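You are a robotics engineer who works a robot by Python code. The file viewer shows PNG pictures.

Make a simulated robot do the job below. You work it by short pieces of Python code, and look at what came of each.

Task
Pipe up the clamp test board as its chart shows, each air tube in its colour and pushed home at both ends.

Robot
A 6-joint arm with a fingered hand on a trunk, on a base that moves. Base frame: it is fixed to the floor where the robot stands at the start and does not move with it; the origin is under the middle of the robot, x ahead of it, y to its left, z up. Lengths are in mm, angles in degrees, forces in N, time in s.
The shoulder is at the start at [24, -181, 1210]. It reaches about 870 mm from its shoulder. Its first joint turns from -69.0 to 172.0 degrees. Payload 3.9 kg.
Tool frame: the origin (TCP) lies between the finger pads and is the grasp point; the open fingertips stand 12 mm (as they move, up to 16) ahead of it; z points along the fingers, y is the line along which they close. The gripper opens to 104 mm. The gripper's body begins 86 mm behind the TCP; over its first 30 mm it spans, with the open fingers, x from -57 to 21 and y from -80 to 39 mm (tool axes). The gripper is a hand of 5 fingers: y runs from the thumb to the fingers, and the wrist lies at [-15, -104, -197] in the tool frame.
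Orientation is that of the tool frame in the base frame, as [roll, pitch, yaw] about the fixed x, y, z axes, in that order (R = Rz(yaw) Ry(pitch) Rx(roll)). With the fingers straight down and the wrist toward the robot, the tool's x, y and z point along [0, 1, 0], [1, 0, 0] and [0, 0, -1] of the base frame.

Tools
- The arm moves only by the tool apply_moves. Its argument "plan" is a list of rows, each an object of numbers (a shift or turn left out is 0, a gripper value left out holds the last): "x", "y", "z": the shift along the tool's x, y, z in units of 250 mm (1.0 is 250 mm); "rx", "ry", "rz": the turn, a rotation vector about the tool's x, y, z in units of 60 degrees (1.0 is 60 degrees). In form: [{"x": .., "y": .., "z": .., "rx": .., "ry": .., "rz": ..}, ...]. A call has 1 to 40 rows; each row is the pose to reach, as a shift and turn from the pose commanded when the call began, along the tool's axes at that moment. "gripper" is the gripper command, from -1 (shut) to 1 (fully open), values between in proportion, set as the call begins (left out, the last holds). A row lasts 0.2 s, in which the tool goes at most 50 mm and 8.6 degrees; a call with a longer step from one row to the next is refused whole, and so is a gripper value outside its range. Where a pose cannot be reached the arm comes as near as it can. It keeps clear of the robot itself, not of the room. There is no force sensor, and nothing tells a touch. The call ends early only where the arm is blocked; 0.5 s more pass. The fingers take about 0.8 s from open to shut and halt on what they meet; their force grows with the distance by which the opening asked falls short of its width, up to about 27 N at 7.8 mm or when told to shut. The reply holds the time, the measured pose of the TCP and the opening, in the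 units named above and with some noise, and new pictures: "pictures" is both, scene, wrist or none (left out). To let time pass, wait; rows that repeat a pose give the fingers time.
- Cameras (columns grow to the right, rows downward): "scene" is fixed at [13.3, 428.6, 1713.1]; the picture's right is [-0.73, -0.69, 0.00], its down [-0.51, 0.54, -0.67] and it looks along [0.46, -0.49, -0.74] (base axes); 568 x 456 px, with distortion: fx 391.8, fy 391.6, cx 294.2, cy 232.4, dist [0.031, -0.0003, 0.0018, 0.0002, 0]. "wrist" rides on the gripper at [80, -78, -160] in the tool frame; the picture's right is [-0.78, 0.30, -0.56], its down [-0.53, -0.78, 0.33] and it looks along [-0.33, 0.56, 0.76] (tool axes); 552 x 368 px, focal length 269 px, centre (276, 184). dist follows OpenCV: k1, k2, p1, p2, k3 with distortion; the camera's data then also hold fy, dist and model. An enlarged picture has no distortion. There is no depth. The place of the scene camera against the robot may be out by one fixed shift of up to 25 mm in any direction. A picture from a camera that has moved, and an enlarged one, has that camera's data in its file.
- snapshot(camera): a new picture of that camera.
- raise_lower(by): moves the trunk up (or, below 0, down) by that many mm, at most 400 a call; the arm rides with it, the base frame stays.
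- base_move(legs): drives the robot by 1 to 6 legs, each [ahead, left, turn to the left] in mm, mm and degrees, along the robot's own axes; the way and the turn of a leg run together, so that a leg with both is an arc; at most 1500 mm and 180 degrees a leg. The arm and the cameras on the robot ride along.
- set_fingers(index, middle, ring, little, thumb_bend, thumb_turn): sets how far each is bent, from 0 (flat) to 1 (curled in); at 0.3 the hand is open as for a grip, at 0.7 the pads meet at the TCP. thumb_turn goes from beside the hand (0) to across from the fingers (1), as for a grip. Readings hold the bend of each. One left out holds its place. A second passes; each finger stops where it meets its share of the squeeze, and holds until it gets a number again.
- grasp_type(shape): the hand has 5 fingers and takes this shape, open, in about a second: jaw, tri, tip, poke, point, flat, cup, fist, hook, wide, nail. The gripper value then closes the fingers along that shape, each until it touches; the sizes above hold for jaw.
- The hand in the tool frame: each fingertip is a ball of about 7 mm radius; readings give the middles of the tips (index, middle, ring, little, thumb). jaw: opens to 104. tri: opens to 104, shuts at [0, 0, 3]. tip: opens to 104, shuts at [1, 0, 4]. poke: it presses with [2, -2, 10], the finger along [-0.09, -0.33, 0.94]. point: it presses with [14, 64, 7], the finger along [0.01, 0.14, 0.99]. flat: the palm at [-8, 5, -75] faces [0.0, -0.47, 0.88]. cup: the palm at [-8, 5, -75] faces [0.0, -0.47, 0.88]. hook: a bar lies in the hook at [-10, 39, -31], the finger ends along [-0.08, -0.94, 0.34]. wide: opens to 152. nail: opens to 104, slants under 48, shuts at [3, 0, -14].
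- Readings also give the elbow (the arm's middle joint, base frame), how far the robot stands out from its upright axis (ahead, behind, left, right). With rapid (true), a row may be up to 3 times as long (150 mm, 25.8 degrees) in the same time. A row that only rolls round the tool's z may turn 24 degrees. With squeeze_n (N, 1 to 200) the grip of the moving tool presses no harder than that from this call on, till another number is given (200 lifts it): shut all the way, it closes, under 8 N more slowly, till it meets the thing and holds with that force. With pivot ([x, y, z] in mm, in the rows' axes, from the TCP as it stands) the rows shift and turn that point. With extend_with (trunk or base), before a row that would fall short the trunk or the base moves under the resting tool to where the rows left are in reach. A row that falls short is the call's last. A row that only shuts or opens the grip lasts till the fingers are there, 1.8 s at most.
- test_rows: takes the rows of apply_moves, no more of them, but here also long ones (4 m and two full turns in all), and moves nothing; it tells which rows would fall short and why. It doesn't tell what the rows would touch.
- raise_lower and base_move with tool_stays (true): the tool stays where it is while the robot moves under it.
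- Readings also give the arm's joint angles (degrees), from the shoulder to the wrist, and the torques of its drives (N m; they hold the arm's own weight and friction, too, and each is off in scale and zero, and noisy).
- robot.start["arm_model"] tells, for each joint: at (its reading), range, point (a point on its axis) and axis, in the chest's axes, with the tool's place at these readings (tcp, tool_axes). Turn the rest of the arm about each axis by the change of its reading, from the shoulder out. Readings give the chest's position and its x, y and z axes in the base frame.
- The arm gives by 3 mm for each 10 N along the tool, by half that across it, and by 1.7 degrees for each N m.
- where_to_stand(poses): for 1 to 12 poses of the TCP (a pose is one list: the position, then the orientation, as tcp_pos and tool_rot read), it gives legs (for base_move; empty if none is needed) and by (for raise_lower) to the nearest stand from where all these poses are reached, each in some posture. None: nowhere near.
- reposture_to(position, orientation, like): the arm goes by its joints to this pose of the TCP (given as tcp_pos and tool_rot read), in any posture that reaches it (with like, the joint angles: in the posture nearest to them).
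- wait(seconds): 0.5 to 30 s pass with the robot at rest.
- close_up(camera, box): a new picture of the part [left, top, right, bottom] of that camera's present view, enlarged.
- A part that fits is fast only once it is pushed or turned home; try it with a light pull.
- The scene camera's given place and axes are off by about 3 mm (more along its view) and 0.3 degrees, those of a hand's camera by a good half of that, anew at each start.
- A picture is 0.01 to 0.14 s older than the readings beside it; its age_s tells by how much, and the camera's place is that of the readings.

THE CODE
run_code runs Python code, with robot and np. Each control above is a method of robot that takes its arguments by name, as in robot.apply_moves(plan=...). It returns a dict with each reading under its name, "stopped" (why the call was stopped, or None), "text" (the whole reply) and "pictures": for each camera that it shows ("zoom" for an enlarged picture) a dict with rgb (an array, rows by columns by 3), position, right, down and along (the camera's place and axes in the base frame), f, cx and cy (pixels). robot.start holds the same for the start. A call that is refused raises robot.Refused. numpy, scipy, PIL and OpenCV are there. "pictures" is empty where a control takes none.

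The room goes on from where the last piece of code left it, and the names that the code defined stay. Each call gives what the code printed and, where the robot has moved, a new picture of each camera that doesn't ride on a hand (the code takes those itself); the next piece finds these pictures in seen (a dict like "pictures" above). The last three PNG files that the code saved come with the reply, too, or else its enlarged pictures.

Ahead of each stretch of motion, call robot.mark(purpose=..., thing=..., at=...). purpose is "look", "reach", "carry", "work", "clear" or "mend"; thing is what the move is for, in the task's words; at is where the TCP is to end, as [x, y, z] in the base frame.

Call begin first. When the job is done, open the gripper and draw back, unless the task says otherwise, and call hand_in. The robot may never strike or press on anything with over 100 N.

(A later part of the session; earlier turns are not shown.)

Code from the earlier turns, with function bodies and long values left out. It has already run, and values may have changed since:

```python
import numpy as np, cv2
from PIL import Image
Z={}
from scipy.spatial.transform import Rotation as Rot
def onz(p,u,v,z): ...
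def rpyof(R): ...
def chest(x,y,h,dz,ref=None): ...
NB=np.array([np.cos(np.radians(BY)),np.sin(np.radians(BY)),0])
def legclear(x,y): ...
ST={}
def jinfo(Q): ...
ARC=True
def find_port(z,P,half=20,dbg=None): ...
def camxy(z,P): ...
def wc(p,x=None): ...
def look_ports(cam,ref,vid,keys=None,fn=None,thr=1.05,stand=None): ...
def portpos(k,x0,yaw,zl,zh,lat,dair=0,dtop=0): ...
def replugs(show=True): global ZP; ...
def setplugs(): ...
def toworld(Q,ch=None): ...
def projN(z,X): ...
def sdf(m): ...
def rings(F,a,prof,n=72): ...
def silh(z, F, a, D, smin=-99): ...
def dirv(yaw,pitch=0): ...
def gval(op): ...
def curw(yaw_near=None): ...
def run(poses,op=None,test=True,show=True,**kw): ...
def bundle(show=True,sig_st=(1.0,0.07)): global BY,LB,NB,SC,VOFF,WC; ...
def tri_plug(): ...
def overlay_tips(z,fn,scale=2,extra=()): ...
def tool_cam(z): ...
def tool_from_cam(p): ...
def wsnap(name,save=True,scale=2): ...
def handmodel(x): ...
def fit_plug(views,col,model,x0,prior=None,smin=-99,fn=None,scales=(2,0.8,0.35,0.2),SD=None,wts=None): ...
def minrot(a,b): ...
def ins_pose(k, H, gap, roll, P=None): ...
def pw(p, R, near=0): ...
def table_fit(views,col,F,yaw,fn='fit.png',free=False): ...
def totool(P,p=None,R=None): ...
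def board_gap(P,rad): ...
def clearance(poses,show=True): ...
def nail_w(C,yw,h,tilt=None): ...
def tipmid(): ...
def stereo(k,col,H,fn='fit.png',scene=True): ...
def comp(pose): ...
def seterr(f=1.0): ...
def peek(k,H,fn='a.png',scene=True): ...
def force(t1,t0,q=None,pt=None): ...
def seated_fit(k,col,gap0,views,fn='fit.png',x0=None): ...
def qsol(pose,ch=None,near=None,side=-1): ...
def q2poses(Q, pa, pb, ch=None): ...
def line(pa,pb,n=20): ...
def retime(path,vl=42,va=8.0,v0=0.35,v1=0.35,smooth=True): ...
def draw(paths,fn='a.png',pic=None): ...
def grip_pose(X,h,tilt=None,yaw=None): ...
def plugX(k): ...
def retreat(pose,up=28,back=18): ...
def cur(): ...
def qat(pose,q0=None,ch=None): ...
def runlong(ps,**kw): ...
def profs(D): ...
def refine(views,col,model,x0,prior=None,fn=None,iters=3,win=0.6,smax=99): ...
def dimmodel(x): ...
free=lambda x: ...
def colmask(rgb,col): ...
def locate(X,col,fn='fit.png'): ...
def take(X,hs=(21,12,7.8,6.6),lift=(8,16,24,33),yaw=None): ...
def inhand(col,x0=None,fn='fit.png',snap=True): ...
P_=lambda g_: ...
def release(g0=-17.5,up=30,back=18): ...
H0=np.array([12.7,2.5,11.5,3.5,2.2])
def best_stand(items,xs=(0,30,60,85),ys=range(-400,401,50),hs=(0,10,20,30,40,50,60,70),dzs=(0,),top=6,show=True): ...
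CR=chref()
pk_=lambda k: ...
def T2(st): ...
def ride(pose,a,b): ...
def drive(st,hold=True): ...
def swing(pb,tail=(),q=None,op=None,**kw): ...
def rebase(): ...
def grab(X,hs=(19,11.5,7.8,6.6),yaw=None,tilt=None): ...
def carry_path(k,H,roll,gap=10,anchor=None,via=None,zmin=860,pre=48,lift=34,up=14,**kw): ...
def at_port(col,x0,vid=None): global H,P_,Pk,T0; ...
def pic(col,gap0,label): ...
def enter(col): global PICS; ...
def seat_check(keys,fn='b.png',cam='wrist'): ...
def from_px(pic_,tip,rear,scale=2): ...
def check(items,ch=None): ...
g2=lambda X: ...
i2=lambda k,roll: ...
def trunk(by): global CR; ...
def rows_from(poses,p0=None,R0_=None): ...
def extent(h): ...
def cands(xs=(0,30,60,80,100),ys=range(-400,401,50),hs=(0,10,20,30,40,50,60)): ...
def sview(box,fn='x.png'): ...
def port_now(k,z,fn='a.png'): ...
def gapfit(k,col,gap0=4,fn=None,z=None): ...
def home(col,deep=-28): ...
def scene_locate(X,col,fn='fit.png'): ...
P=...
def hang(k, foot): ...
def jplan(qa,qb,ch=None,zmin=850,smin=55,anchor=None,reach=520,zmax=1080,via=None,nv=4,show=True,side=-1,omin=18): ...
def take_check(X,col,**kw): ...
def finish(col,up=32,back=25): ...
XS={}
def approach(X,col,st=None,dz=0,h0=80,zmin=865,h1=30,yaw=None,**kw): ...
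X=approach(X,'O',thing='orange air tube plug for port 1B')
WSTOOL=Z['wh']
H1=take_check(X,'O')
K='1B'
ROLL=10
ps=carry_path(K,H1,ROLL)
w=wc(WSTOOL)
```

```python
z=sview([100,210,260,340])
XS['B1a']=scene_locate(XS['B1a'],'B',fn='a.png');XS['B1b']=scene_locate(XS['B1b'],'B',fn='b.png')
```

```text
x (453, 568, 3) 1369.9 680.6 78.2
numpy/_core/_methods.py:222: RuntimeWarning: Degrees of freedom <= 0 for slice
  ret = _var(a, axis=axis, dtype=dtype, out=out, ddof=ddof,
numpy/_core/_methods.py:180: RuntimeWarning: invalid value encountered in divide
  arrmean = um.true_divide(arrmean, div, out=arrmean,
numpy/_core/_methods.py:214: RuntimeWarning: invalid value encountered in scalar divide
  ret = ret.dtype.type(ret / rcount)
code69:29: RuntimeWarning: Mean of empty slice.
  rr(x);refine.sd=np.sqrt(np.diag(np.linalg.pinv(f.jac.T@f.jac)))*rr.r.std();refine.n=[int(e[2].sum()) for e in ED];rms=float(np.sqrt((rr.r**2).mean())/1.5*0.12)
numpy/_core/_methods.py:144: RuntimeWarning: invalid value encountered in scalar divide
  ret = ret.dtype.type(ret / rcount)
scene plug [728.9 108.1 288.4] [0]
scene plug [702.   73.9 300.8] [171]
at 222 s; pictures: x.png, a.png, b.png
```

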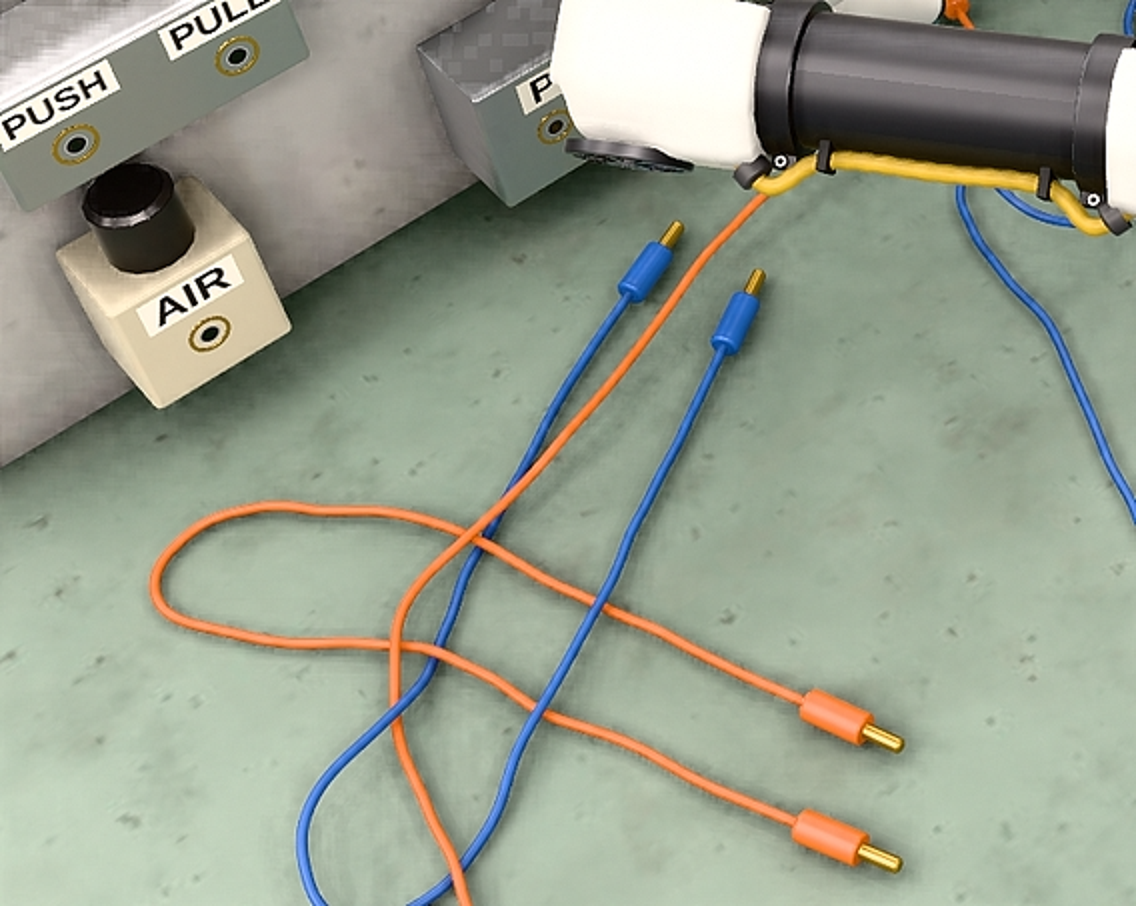

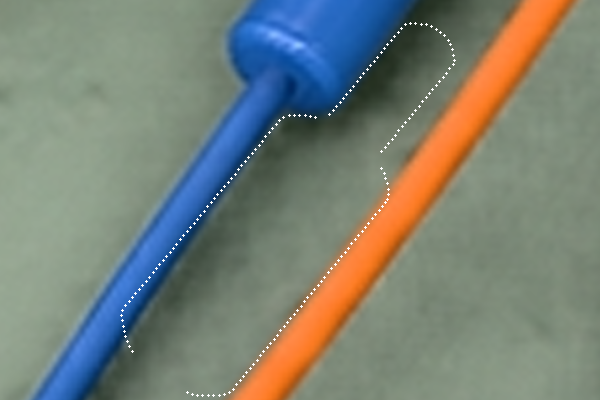

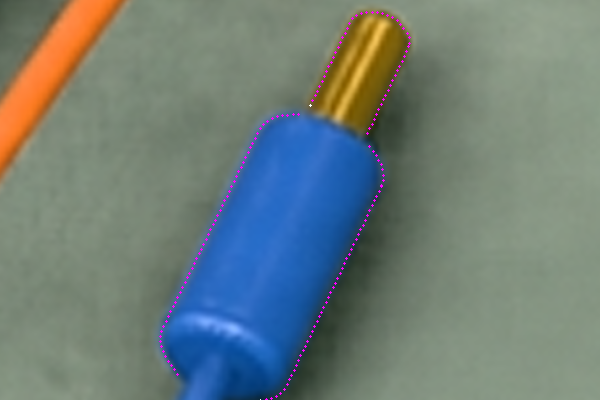

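```python
zs=z
Xa=from_px(zs,(678,224),(632,293));print(Xa)
XS['B1a']=scene_locate(Xa,'B',fn='a.png')
w=wc(wsnap('wh',save=False))
def ray(p,u,v):
    d=p['along']+(u-p['cx'])/p['f']*np.array(p['right'])+(v-p['cy'])/p['f']*np.array(p['down']);return np.array(p['position'],float),d/np.linalg.norm(d)
print({k:(v if k!='rgb' else v.shape) for k,v in zs.items()})
spx=[(765,196),(720,240),(690,278),(655,325),(620,372),(560,440),(510,495)]
for uv in spx:
    print(uv,[ (np.round(P:=onz(zs,(uv[0]+.5)/2-.5,(uv[1]+.5)/2-.5,zz)).tolist(),np.round(projN(w,P[None])[0]*2).tolist()) for zz in (802,815,830,845)])
```

```text
[751.   81.4 806.4 294.7   0. ]
scene plug [750.6  81.8 292.6] [177]
{'position': array([  12.7,  429. , 1702.8]), 'right': array([-0.7, -0.7,  0. ]), 'down': array([-0.5,  0.5, -0.7]), 'along': array([ 0.5, -0.5, -0.7]), 'f': 1369.9, 'cx': 680.6, 'cy': 78.2, 'age_s': 0.083, 'rgb': (453, 568, 3)}
(765, 196) [([746.0, 30.0, 802.0], [536.0, 580.0]), ([736.0, 35.0, 815.0], [558.0, 599.0]), ([724.0, 42.0, 830.0], [588.0, 624.0]), ([711.0, 49.0, 845.0], [623.0, 652.0])]
(720, 240) [([741.0, 59.0, 802.0], [533.0, 652.0]), ([730.0, 64.0, 815.0], [556.0, 675.0]), ([718.0, 70.0, 830.0], [588.0, 706.0]), ([706.0, 77.0, 845.0], [625.0, 742.0])]
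(690, 278) [([733.0, 81.0, 802.0], [537.0, 714.0]), ([722.0, 86.0, 815.0], [562.0, 741.0]), ([710.0, 92.0, 830.0], [596.0, 777.0]), ([698.0, 97.0, 845.0], [635.0, 819.0])]
(655, 325) [([723.0, 107.0, 802.0], [546.0, 793.0]), ([713.0, 111.0, 815.0], [572.0, 825.0]), ([701.0, 117.0, 830.0], [608.0, 869.0]), ([689.0, 122.0, 845.0], [650.0, 921.0])]
(620, 372) [([713.0, 132.0, 802.0], [555.0, 877.0]), ([703.0, 136.0, 815.0], [583.0, 916.0]), ([691.0, 141.0, 830.0], [621.0, 968.0]), ([680.0, 146.0, 845.0], [667.0, 1030.0])]
(560, 440) [([702.0, 170.0, 802.0], [559.0, 1018.0]), ([692.0, 173.0, 815.0], [591.0, 1068.0]), ([681.0, 178.0, 830.0], [633.0, 1136.0]), ([669.0, 182.0, 845.0], [684.0, 1219.0])]
(510, 495) [([694.0, 199.0, 802.0], [562.0, 1145.0]), ([685.0, 203.0, 815.0], [596.0, 1207.0]), ([673.0, 206.0, 830.0], [642.0, 1292.0]), ([662.0, 210.0, 845.0], [698.0, 1395.0])]
at 222 s; pictures: a.png
```

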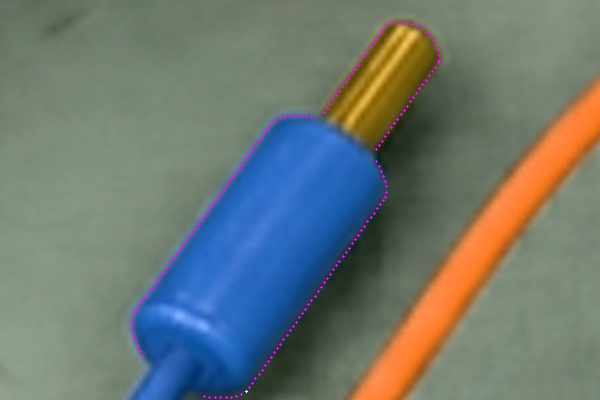

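```python
import linecache,re
found=[]
for k,v in linecache.cache.items():
    if k.startswith('code') and len(v)>2:
        src=''.join(v[2])
        m=re.search(r'^def ray\(.*?(?=^\S)',src,re.S|re.M)
        if m: found.append((k,m.group(0)))
for k,s in found: print(k,s)
print(ST['r'].keys())
for k in ST['r']:
    if 'stand' in k or 'out' in k: print(k,ST['r'][k])
```

```text
code5 def ray(p,u,v):
    x=(u-p['cx'])/p['f']; y=(v-p['cy'])/p.get('fy',p['f'])
    if 'dist' in p and p['dist'] is not None:
        pt=cv2.undistortPoints(np.array([[[x,y]]],float),np.eye(3),np.array(p['dist']))[0,0]; x,y=pt
    d=np.array(p['right'])*x+np.array(p['down'])*y+np.array(p['along'])
    return np.array(p['position'],float), d/np.linalg.norm(d)

code126 def ray(p,u,v):
    d=p['along']+(u-p['cx'])/p['f']*np.array(p['right'])+(v-p['cy'])/p['f']*np.array(p['down']);return np.array(p['position'],float),d/np.linalg.norm(d)

dict_keys(['stopped', 'text', 'time_s', 'tcp_pos', 'tool_rot', 'opening', 'shape', 'bend', 'fingertips', 'joint angles', 'joint torques', 'elbow', "joints allow a turn about the tool's z of", 'trunk travel left (down, up)', 'robot x, y, heading', 'stands out', 'chest position', 'chest axes', 'pictures'])
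joints allow a turn about the tool's z of [40.0, -130.0]
stands out [521.0, 304.0, 284.0, 586.0]
at 222 s; pictures: none, as the robot has not moved
```

```python
exec(found[0][1])
print(ST['base'],CR[0],ST['r']['trunk travel left (down, up)'])
for nm,yws in (('B1a',(-67,-55,-45,-35)),('B1b',(-59,-50,-40)),('O3a',(-48,-35,-25))):
    for yw in yws:
        print(nm,yw,end=' ');clearance([grip_pose(XS[nm],h,yaw=yw) for h in (6.6,30,60)])
gy=lambda X,yw:[grip_pose(X,7,yaw=yw),grip_pose(X,50,yaw=yw)]
print('A');_=best_stand(gy(XS['B1a'],-45)+i2('1A',0),xs=(0,30,45,60,75),ys=range(100,451,50),hs=(0,10,20,30,40),dzs=(0,-50,-100,-150),top=5)
print('B');_=best_stand(gy(XS['B1b'],-50)+i2('1A',0),xs=(0,30,45,60,75),ys=range(100,451,50),hs=(0,10,20,30,40),dzs=(0,-50,-100,-150),top=5)
print('O3a');_=best_stand(gy(XS['O3a'],-30)+i2('C2pull',15),xs=(0,30,45,60,75),ys=range(0,451,50),hs=(0,10,20,30,40),dzs=(0,-50,-100,-150),top=5)
```

```text
[39.  45.5 45.4] [ -34.    -2.8 1313. ] [-416.0, 41.0]
B1a -67 clear board/table {'cam': (-40, 160), 'stalk': (-23, 149), 'body': (18, 26), 'thumbbase': (-4, 30), 'knuck': (69, 14), 'wrist': (-51, 98), 'little': (82, -1), 'ring': (86, -1), 'mid': (88, 5)}
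B1a -55 clear board/table {'cam': (-29, 160), 'stalk': (-6, 149), 'body': (31, 26), 'thumbbase': (7, 30), 'knuck': (73, 14), 'wrist': (-21, 98), 'little': (90, -1), 'ring': (89, -1), 'mid': (88, 5)}
B1a -45 clear board/table {'cam': (-19, 160), 'stalk': (10, 149), 'body': (41, 26), 'thumbbase': (17, 30), 'knuck': (75, 14), 'wrist': (5, 98), 'little': (95, -1), 'ring': (90, -1), 'mid': (85, 5)}
B1a -35 clear board/table {'cam': (-6, 160), 'stalk': (27, 149), 'body': (50, 26), 'thumbbase': (27, 30), 'knuck': (75, 14), 'wrist': (30, 98), 'little': (98, -1), 'ring': (89, -1), 'mid': (82, 5)}
B1b -59 clear board/table {'cam': (17, 160), 'stalk': (39, 149), 'body': (77, 26), 'thumbbase': (54, 30), 'knuck': (122, 14), 'wrist': (19, 98), 'little': (138, -1), 'ring': (139, -1), 'mid': (138, 5)}
B1b -50 clear board/table {'cam': (26, 160), 'stalk': (53, 149), 'body': (86, 26), 'thumbbase': (62, 30), 'knuck': (124, 14), 'wrist': (42, 98), 'little': (143, -1), 'ring': (140, -1), 'mid': (137, 5)}
B1b -40 clear board/table {'cam': (38, 160), 'stalk': (69, 149), 'body': (96, 26), 'thumbbase': (72, 30), 'knuck': (126, 14), 'wrist': (68, 98), 'little': (147, -1), 'ring': (140, -1), 'mid': (134, 5)}
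O3a -48 clear board/table {'cam': (-21, 160), 'stalk': (6, 149), 'body': (39, 26), 'thumbbase': (15, 30), 'knuck': (75, 14), 'wrist': (-2, 98), 'little': (94, -1), 'ring': (90, -1), 'mid': (87, 5)}
O3a -35 clear board/table {'cam': (-6, 160), 'stalk': (27, 149), 'body': (51, 26), 'thumbbase': (28, 30), 'knuck': (76, 14), 'wrist': (31, 98), 'little': (99, -1), 'ring': (90, -1), 'mid': (83, 5)}
O3a -25 clear board/table {'cam': (8, 160), 'stalk': (44, 149), 'body': (58, 26), 'thumbbase': (38, 30), 'knuck': (74, 14), 'wrist': (56, 98), 'little': (100, -1), 'ring': (88, -1), 'mid': (78, 5)}
A
(30, 350, 40, -150) [10  8 21 16] [[49, 30, 26, -22, -99, 158], [47, 32, 37, -21, -107, 154], [25, 46, 62, -4, -89, 124]]
(30, 300, 40, -150) [ 7  7 23 11] [[55, 26, 19, -26, -99, 162], [51, 27, 33, -25, -108, 157], [30, 40, 61, -11, -92, 124]]
(45, 250, 40, -150) [ 8  2 18  6] [[52, 21, 26, -26, -105, 164], [51, 22, 36, -27, -113, 159], [31, 34, 66, -16, -97, 125]]
(30, 400, 40, -150) [10 10 18  2] [[46, 35, 27, -19, -97, 155], [44, 37, 38, -18, -105, 151], [21, 52, 60, 3, -84, 124]]
(75, 100, 10, 0) [-9 -9 -9 -9] [[57, -17, 2, -41, -93, 172], [60, -18, 2, -39, -97, 172], [70, -13, 2, -58, -62, 161]]
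B
(0, 450, 40, -150) [11  8 11  9] [[40, 41, 31, -12, -99, 156], [38, 43, 42, -10, -107, 153], [37, 51, 36, -4, -70, 116]]
(30, 450, 30, -150) [14  7 15 23] [[44, 30, 34, -22, -101, 154], [44, 32, 43, -22, -108, 150], [43, 40, 40, -14, -72, 113]]
(30, 400, 30, -100) [ 6 12 14 27] [[51, 23, 16, -27, -92, 163], [46, 25, 34, -25, -103, 157], [43, 33, 35, -20, -69, 119]]
(30, 400, 40, -50) [ 5  9 14 22] [[40, 32, 19, -15, -89, 167], [32, 35, 40, -10, -102, 163], [26, 43, 39, -8, -67, 127]]
(30, 350, 30, -100) [ 5 10 17 25] [[54, 19, 13, -29, -93, 167], [48, 20, 33, -27, -105, 160], [43, 29, 38, -24, -74, 121]]
O3a
(30, 350, 30, -150) [10 15 20  9] [[43, 38, 27, -20, -77, 136], [41, 41, 39, -16, -85, 132], [50, 43, 57, 0, -95, 107]]
(30, 250, 40, -50) [ 8 16 20 11] [[33, 36, 25, -16, -75, 151], [26, 40, 43, -10, -86, 148], [26, 48, 71, 11, -95, 129]]
(75, 100, 10, -150) [11 17 14  8] [[57, -5, 20, -48, -89, 151], [56, -5, 31, -48, -96, 144], [66, -9, 42, -35, -96, 119]]
(60, 100, 20, -100) [ 8 17 19  8] [[54, 4, 16, -42, -85, 156], [50, 5, 32, -42, -93, 148], [58, 2, 50, -30, -96, 120]]
(30, 200, 40, -50) [11 18 17  8] [[34, 32, 29, -18, -80, 153], [28, 35, 44, -14, -91, 149], [32, 41, 70, 3, -98, 128]]
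at 222 s; pictures: none, as the robot has not moved
```

```python
for yw in (-55,-48,-42):
    print(yw);_=best_stand([grip_pose(XS['B1b'],7,yaw=yw),grip_pose(XS['B1b'],40,yaw=yw)]+i2('1A',0)+[grip_pose(XS['O3a'],7,yaw=-28),grip_pose(XS['O3a'],40,yaw=-28)]+i2('C2pull',15),xs=(20,35,50,60),ys=range(200,451,50),hs=(15,20,25,30,35,40),dzs=(-50,-80,-110,-140,-170),top=4)
```

```text
-55
(20, 350, 30, -170) [ 8  4 20 18 11 14 19  7] [[58, 20, 20, -28, -104, 164], [56, 21, 29, -29, -111, 160], [47, 30, 44, -23, -81, 115]]
(35, 350, 25, -170) [ 8  4 21 19 12 16 21  5] [[59, 15, 20, -31, -104, 164], [57, 16, 29, -32, -111, 160], [49, 25, 44, -27, -81, 114]]
(35, 350, 30, -140) [ 7  4 21 19 12 16 20 10] [[52, 20, 26, -26, -105, 165], [50, 21, 35, -27, -111, 161], [41, 30, 48, -21, -81, 118]]
(20, 300, 35, -140) [ 2  3 21 16 15 17 17  8] [[56, 21, 19, -25, -104, 170], [52, 22, 30, -25, -112, 165], [41, 31, 48, -21, -84, 121]]
-48
(35, 350, 25, -140) [13  8 19 23  7 13 21  8] [[52, 15, 28, -32, -101, 159], [50, 15, 36, -33, -107, 155], [48, 24, 40, -28, -77, 117]]
(35, 300, 30, -110) [ 7  7 20 21 13 17 19  7] [[50, 15, 25, -30, -101, 165], [48, 15, 35, -30, -108, 161], [43, 24, 43, -27, -80, 122]]
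(20, 300, 35, -110) [ 6  7 19 20 11 15 20 11] [[49, 20, 25, -26, -101, 166], [46, 21, 36, -25, -108, 162], [41, 30, 43, -22, -80, 124]]
(35, 350, 30, -110) [10  8 19 23  6 13 21 13] [[46, 19, 30, -27, -100, 162], [44, 20, 39, -27, -107, 158], [41, 29, 43, -22, -77, 120]]
-42
(35, 300, 35, -80) [10  8 20 22 11 16 20 12] [[39, 19, 37, -25, -101, 162], [37, 20, 46, -25, -107, 158], [36, 30, 46, -21, -79, 126]]
(35, 300, 30, -110) [13  8 20 21 13 17 19  7] [[44, 15, 36, -31, -102, 159], [43, 15, 44, -31, -107, 155], [43, 24, 43, -27, -80, 122]]
(20, 300, 35, -110) [13  7 19 20 11 15 20 11] [[42, 20, 37, -26, -102, 159], [41, 21, 44, -26, -108, 156], [41, 30, 43, -22, -80, 124]]
(35, 350, 25, -140) [13  9 19 23  7 13 21  8] [[46, 15, 38, -33, -102, 153], [46, 15, 44, -33, -106, 149], [48, 24, 40, -28, -77, 117]]
at 222 s; pictures: none, as the robot has not moved
```

```python
X=XS['B1b'];YW=-48
st=(35,325,30);dz=-110
tgt=grip_pose(X,140,yaw=YW);pre=ride(tgt,st,ST['base']);print(pre[0],rpyof(pre[1]));check([('pre',pre)])
check([('a',grip_pose(X,7,yaw=YW)),('b',grip_pose(X,30,yaw=YW))],chest(*st,dz,CR))
clearance([ride(pre,ST['base'],ST['base']+(np.array(st)-ST['base'])*t) for t in np.linspace(0,1,9)])
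for t in np.linspace(0,1,6):
    b=ST['base']+(np.array(st)-ST['base'])*t;print(np.round(b),'edge clearance',297+0.043*b[1]-extent(b[2])-b[0],'leg',legclear(b[0],b[1]),'cart',np.hypot(b[0]+314,b[1]-482)-304-45)
print(ARC)
```

```text
[740.3 -11.  926.3] [180.  -30.  -32.6]
pre (array([  45,   18,   37,  -28, -106,  160]), 'marg 9 sv 0.23')
a (array([  48,   17,   28,  -28, -101,  163]), 'marg 9 sv 0.17')
b (array([  46,   18,   35,  -28, -106,  160]), 'marg 9 sv 0.21')
clear board/table {'cam': (47, 294), 'stalk': (81, 282), 'body': (55, 159), 'thumbbase': (33, 163), 'knuck': (78, 147), 'wrist': (70, 231), 'little': (102, 133), 'ring': (93, 133), 'mid': (84, 138)}
[39. 46. 45.] edge clearance 28.041000759265785 leg 133.62572957134716 cart 212.37442941409438
[ 38. 101.  42.] edge clearance 31.416723149990716 leg 97.64407502278874 cart 169.55684355719382
[ 37. 157.  39.] edge clearance 34.521011195396774 leg 66.91886526660261 cart 129.44754153407456
[ 37. 213.  36.] edge clearance 37.59779705744224 leg 42.93546763849281 cart 92.78478923566394
[ 36. 269.  33.] edge clearance 41.34474991630749 leg 27.256244917270692 cart 60.495360169074445
[ 35. 325.  30.] edge clearance 45.76030029987885 leg 21.16389039334257 cart 33.68786236304908
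True
at 222 s; pictures: none, as the robot has not moved
```

```python
st=(30,320,30)
check([('a',grip_pose(X,7,yaw=YW)),('b',grip_pose(X,30,yaw=YW))]+[('1A',p) for p in i2('1A',0)],chest(*st,dz,CR))
X=approach(X,'B',st=st,dz=-110,h0=140,yaw=YW,thing='blue air tube plug for port 1A')
print(ST['base'])
```

```text
a (array([ 51,  16,  23, -29, -99, 165]), 'marg 7 sv 0.13')
b (array([  49,   17,   31,  -29, -104,  161]), 'marg 11 sv 0.19')
1A (array([ 44,  26,  41, -26, -77, 122]), 'marg 38 sv 0.23')
1A (array([ 25,  29,  72, -19, -92, 122]), 'marg 23 sv 0.39')
jplan cost 4 marg 7 sv 0.20 tubes 282 TCP [[761, -4, 877], [716, -1, 882], [705, 0, 887], [707, 0, 895], [716, -1, 908]]
7
clear board/table {'cam': (44, 253), 'stalk': (75, 244), 'body': (52, 118), 'thumbbase': (30, 124), 'knuck': (57, 98), 'wrist': (69, 198), 'little': (91, 87), 'ring': (74, 83), 'mid': (59, 86)}
t 224.5 stop None tcp [745.   -6.  926.9] err [ 1.2 -1.1  0.6] [ 0.1 -0.  -0.3] open 24.0 [1.9, 19.0, -13.8] [2.2, -20.3, -15.1] q [  47   17   34  -29 -106  161]
clear board/table {'cam': (44, 294), 'stalk': (78, 282), 'body': (52, 159), 'thumbbase': (30, 163), 'knuck': (75, 147), 'wrist': (68, 231), 'little': (99, 133), 'ring': (89, 133), 'mid': (81, 138)}
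leg [161.2 223.4] -15.399999999999999
t 226.9 stop None tcp [698.3, 82.6, 925.8] [-179.9, -30.1, -48.6] open 24.0 idx [1.9, 19.0, -13.8] thumb [2.2, -20.3, -15.1] 
  q [47.4, 17.0, 0.0, 34.3, -28.8, -105.8, 161.1] base [31.2, 322.2, 29.8] chest [6.2, 302.8, 1314.3]
ridden aim - measured [-2.8  2.3 -0.5]
t 228.9 stop None tcp [698.2, 80.6, 817.8] [-179.7, -30.1, -48.8] open 24.0 idx [1.9, 19.0, -13.8] thumb [2.2, -20.3, -15.1] 
  q [45.5, 18.1, 0.0, 43.7, -27.7, -110.0, 159.0] base [31.2, 322.1, 29.8] chest [19.0, 309.4, 1202.4]
[ -16.9   -5.  1202.4] [ 0.2  3.6 -0.2] [-306.0, 151.0]
t 229.6 stop None tcp [697.   84.6 817.2] err [0.9 0.3 0.9] [ 0.1 -0.1 -0.1] open 24.0 [1.9, 19.0, -13.8] [2.2, -20.3, -15.1] q [  45   18   44  -28 -110  159]
plug [702.   74.8 806.1 300.4  -0.6] g 0.83 rms 0.033 [126] moved [ 0.   1.  -0.3 -0.4 -0.6]
err [ 0.6  1.  -0.2]
[ 31.2 322.1  29.8]
at 230 s; pictures: scene, fit.png, w.png
```

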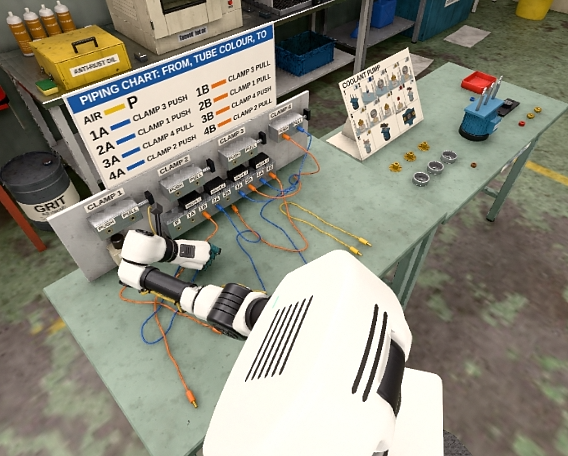

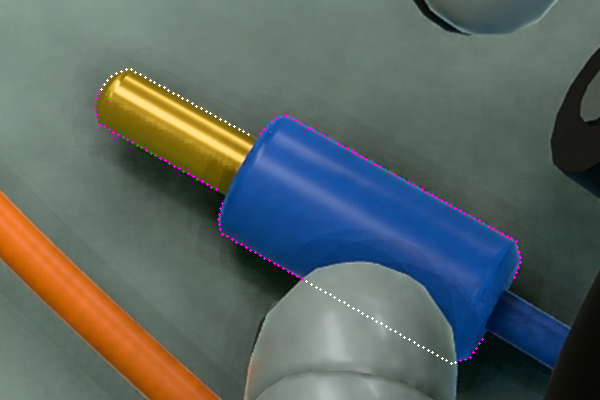

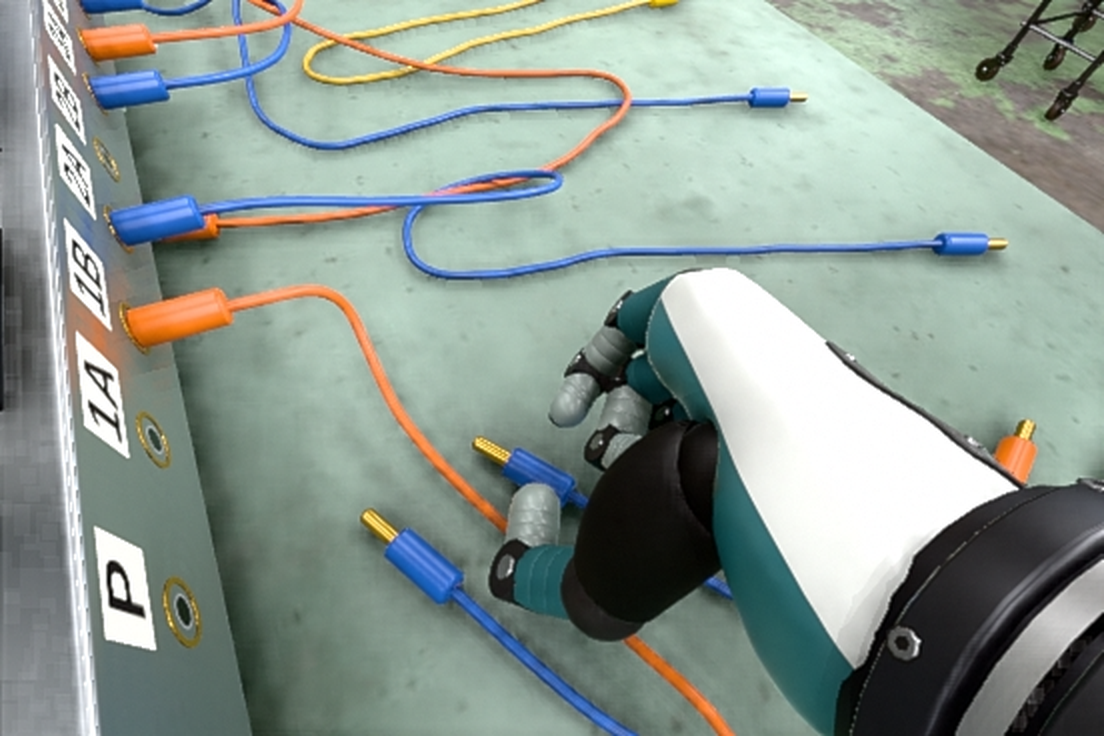

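```python
Xg=X.copy();Xg[:3]+=1.2*dirv(YW-90)
H1=take_check(Xg,'B',yaw=YW);print(H1)
Image.fromarray(Z['wh']['rgb']).resize((1104,736),Image.LANCZOS).save('w.png')
```

```text
t 230.8 stop None tcp [695.1  83.1 794.1] err [-0.2 -1.4  1.2] [-0.2  0.2  0.4] open 24.0 [1.9, 19.0, -13.8] [3.0, -19.8, -14.7] q [  45   17   40  -28 -107  161]
t 232.2 stop None tcp [694.2  83.2 793.4] err [-1.1 -1.3  0.5] [-0.2  0.2  0.4] open 8.9 [4.3, 6.4, -12.2] [3.3, -18.7, -14.8] q [  45   17   40  -28 -106  161]
in hand [13.1, 5.0, 12.4, -3.2, -0.5] g 0.87 rms 0.034 [135] tip [29.   4.1 12.3] off tips [-1.  -0.2 -1. ]
err [-0.2 -2.3  0.4]
[13.1  4.7 12.7 -2.2  2.5]
at 232 s; pictures: scene, fit.png, w.png
```

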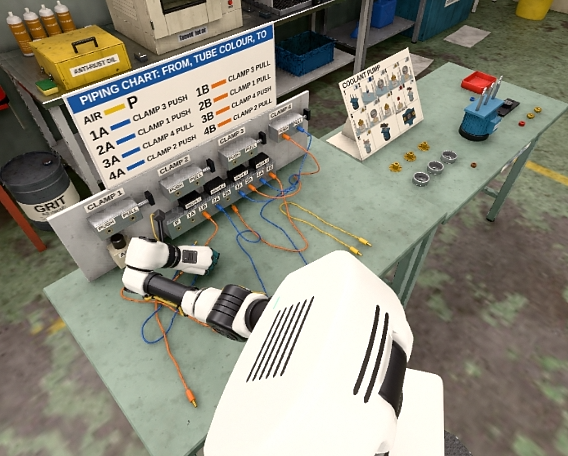

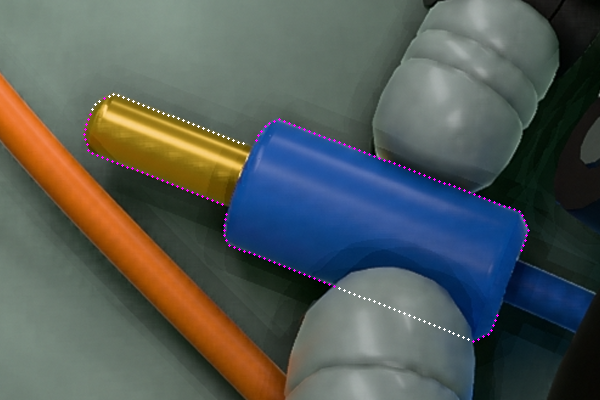

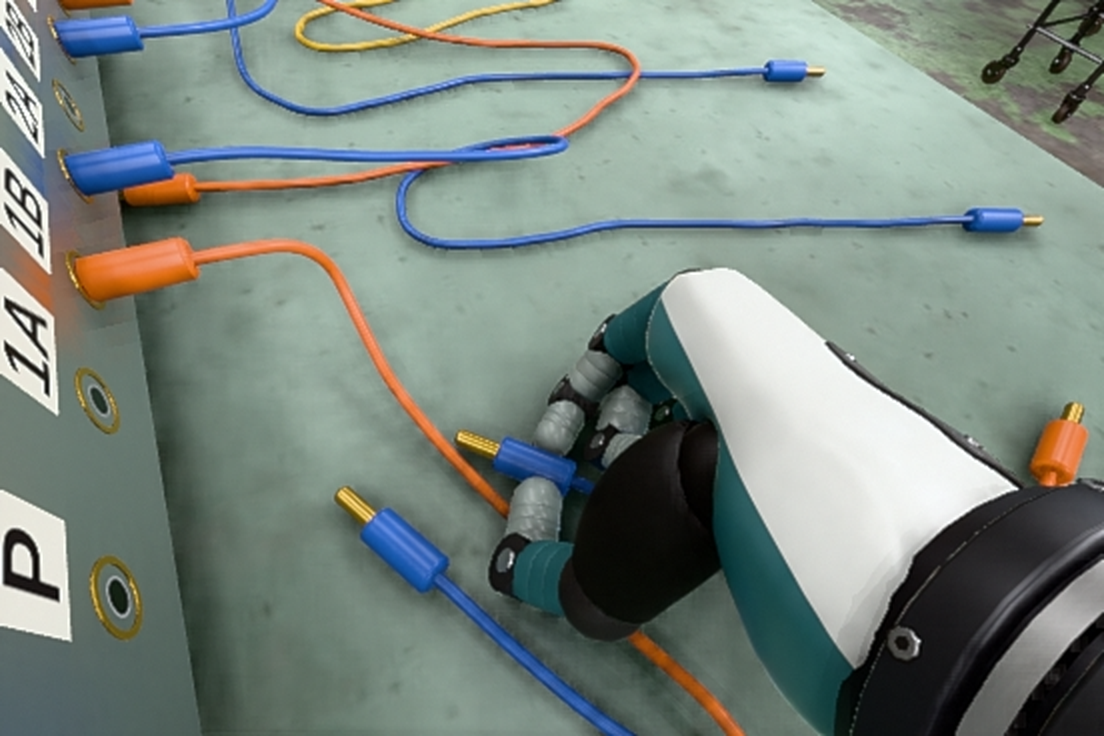

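```python
K='1A';ROLL=0
robot.mark(purpose='carry',thing='blue air tube plug to port 1A',at=ins_pose(K,H0,10,ROLL)[0].tolist())
p0=cur()
run([(p0[0]+[0,0,h],p0[1]) for h in (2,5,10,18,26)])
Hh=inhand('B',H1);Image.fromarray(Z['wh']['rgb']).resize((1104,736),Image.LANCZOS).save('w.png')
```

```text
t 233.7 stop None tcp [695.2  85.2 818.2] err [-0.1  0.7 -0.7] [-0.2  0.4  0.4] open 3.3 [4.3, 8.0, -12.2] [3.0, -13.8, -14.7] q [  45   18   45  -28 -111  158]
in hand [13.8, 2.4, 10.1, 0.1, 0.9] g 0.78 rms 0.055 [143] tip [29.8  2.4 10.3] off tips [-0.1 -0.5 -3.7]
at 234 s; pictures: scene, fit.png, w.png
```

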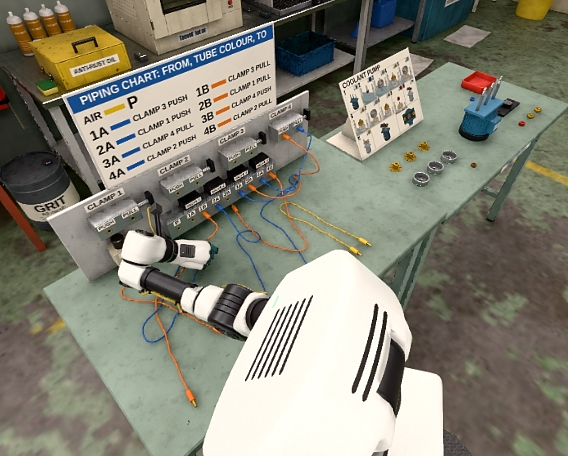

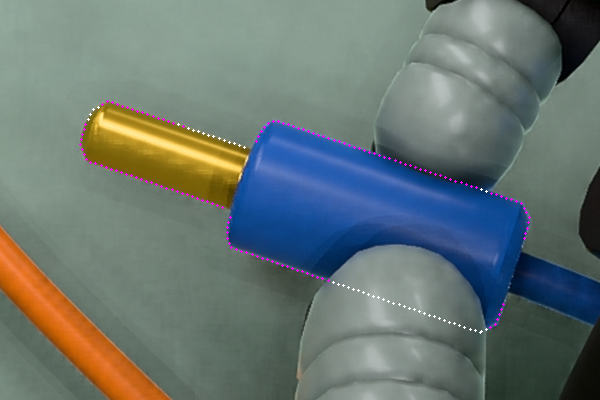

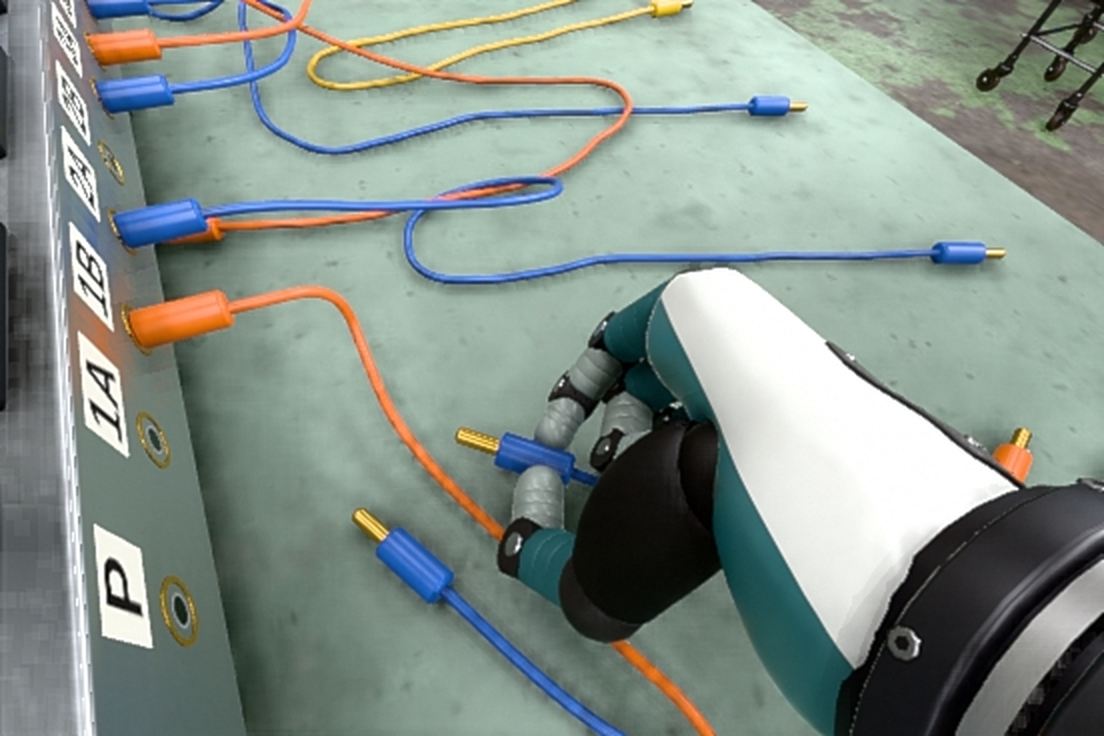

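```python
H1=Hh+[0,0,0.3,0.5,1]
pa=cur();pb=ins_pose(K,H1,48,ROLL);pb=(pb[0]+[0,0,8],pb[1]);pc=ins_pose(K,H1,22,ROLL);pd=ins_pose(K,H1,10,ROLL)
from scipy.spatial.transform import Slerp
sl=Slerp([0,1],Rot.from_matrix([pa[1],pb[1]]))
path=[]
for t in np.linspace(0,1,60):
    c1=pa[0]+[0,-3,30];c2=pb[0]-14*NB+[0,0,3]
    P=(1-t)**3*pa[0]+3*(1-t)**2*t*c1+3*(1-t)*t*t*c2+t**3*pb[0];path.append((P,sl(t).as_matrix()))
ps=retime(path+line(pb,pc)+line(pc,pd),v0=0.3,v1=0.15);clearance(ps)
for p,R in ps: print(np.round(p),np.round(rpyof(R)))
runlong(ps);at_port('B',H1)
```

```text
clear board/table {'cam': (32, 190), 'stalk': (60, 179), 'body': (58, 56), 'thumbbase': (47, 60), 'knuck': (55, 44), 'wrist': (54, 128), 'little': (88, 30), 'ring': (70, 30), 'mid': (54, 35)}
[695.  84. 823.] [180. -30. -46.]
[696.  81. 831.] [180. -30. -41.]
[698.  74. 840.] [180. -29. -34.]
[701.  65. 847.] [180. -29. -27.]
[705.  55. 851.] [180. -29. -20.]
[710.  47. 854.] [180. -28. -13.]
[715.  42. 854.] [180. -28.  -6.]
[733.  41. 849.] [180. -28.  -3.]
[750.  40. 845.] [180. -28.  -3.]
[756.  40. 845.] [180. -28.  -3.]
t 236.2 stop None tcp [755.5  38.3 844.7] err [-0.5 -1.6 -0.5] [-0.4  0.2  0.1] open 3.3 [4.3, 8.0, -12.2] [3.0, -13.8, -14.7] q [ 30  30  70 -18 -89 119]
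in hand [14.0, 2.2, 10.0, -0.1, 2.5] g 0.74 rms 0.053 [152] tip [30.   2.2 10.7] off tips [ 0.1 -0.7 -4.2]
port 1A score 0.99 across 0.23
err [ 0.2 -0.5  0.4]
at 236 s; pictures: scene, fit.png, w.png, a.png
```

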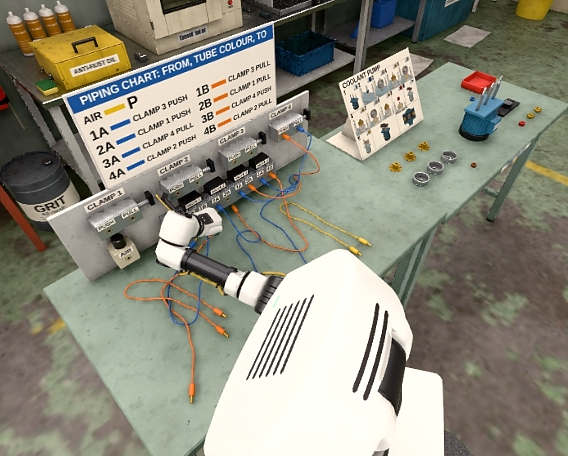

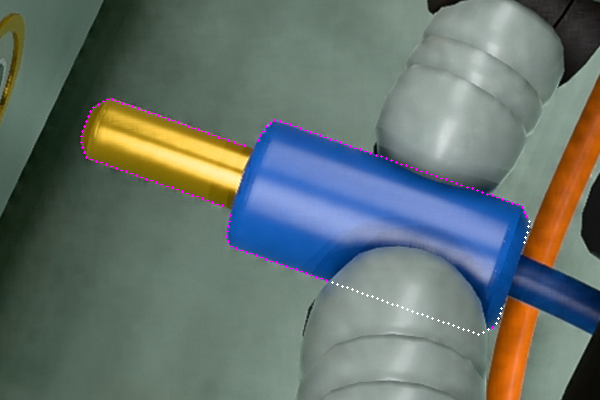

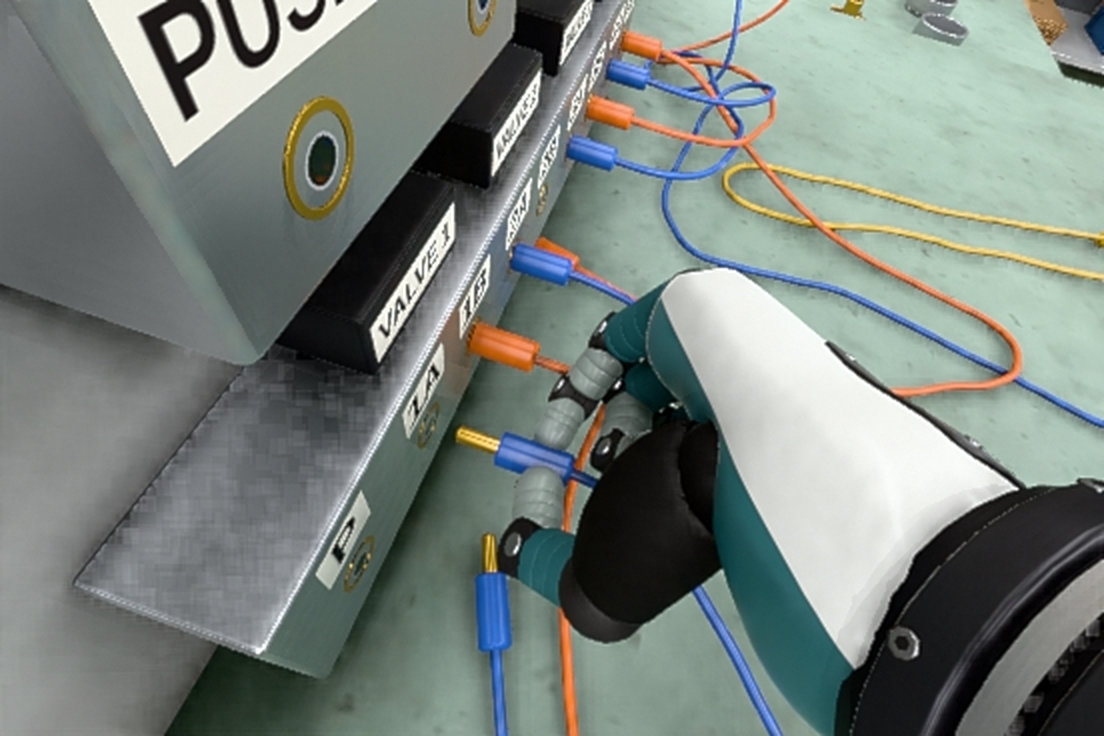

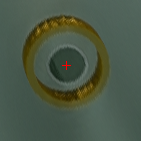

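```python
print(finish('B'))
```

```text
clear board/table {'cam': (12, 213), 'stalk': (35, 203), 'body': (26, 81), 'thumbbase': (15, 84), 'knuck': (22, 69), 'wrist': (55, 155), 'little': (56, 54), 'ring': (38, 54), 'mid': (22, 59)}
t 237.8 stop None tcp [771.   39.9 845.6] err [-1.2  0.4  0.1] [0.  0.1 0.1] open 3.3 [4.3, 8.0, -12.2] [3.0, -13.8, -14.7] q [ 33  29  64 -19 -86 118]
1A gap 10.8 yaw -0.5 off 0.7 0.61
    in gap 10.8 hand 10.2 force [2.4 0.9 0.2]
entered True
t 239.9 stop None tcp [786.1  38.2 845.5] err [-7.6 -0.4 -0. ] [-0.1  0.4 -0.3] open 1.6 [2.3, 7.0, -11.7] [-1.0, -12.8, -15.2] q [ 38  28  56 -20 -83 117]
1A gap -0.1 yaw 1.9 off -1.0 0.53
    push gap -0.1 hand -4.0 force [19.9  0.3  1.2]
t 240.9 stop None tcp [784.1  37.8 844.1] err [ 3.4 -1.3 -1.4] [-0.1  0.  -0.1] open 1.2 [4.4, 7.3, -11.8] [1.7, -13.1, -15.0] q [ 36  29  61 -20 -85 117]
1A gap 0.3 yaw -0.3 off 1.0 0.57
    pull gap 0.3 hand -1.3 force [-7.9  4.4  1.1]
rest -18.176652148768802
t 242.3 stop None tcp [759.5  40.9 876.7] err [-0.8  0.9 -1.9] [-0.   0.   0.1] open 23.9 [1.7, 19.2, -14.1] [3.2, -18.8, -15.3] q [ 31  31  73 -16 -93 116]
1A gap -0.4 yaw -0.5 off 0.3 0.86
True
at 242 s; pictures: scene, ins.png, b.png, w.png
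```

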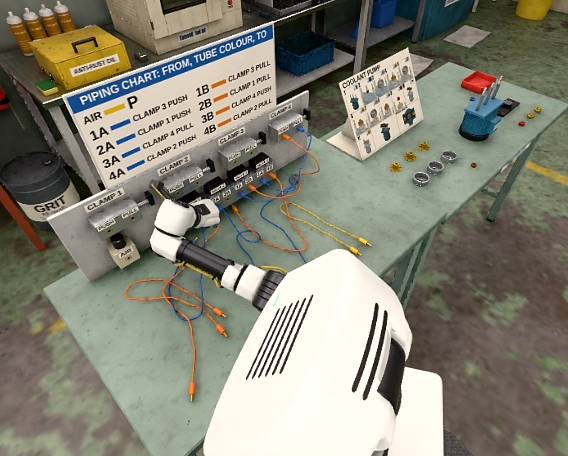

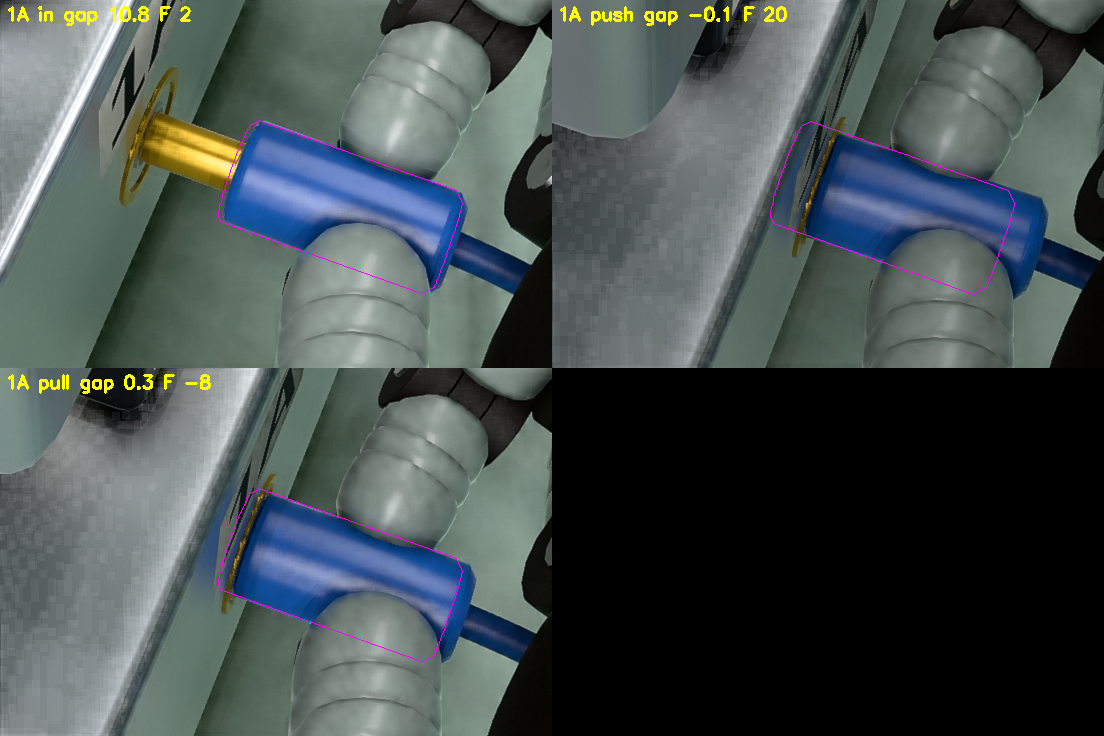

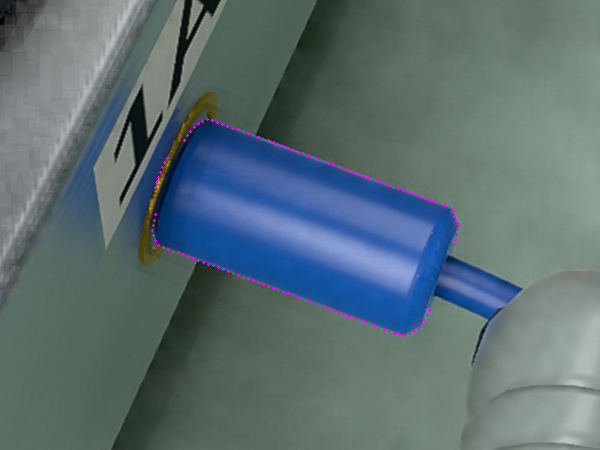

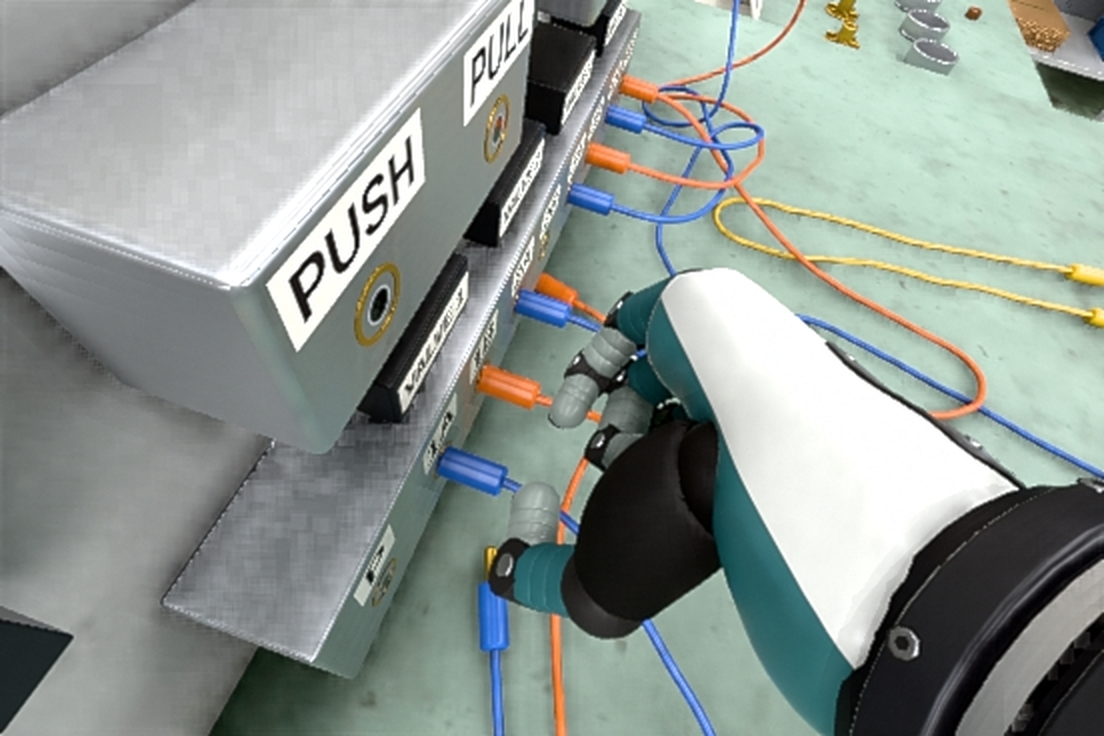

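```python
z=sview([205,170,335,274])
X=scene_locate(XS['O3a'],'O');XS['O3a']=X
```

```text
x (453, 568, 3) 1707.0 389.2 271.9
scene plug [ 753.8 -106.9  342.6] [0]
at 242 s; pictures: x.png, fit.png
```

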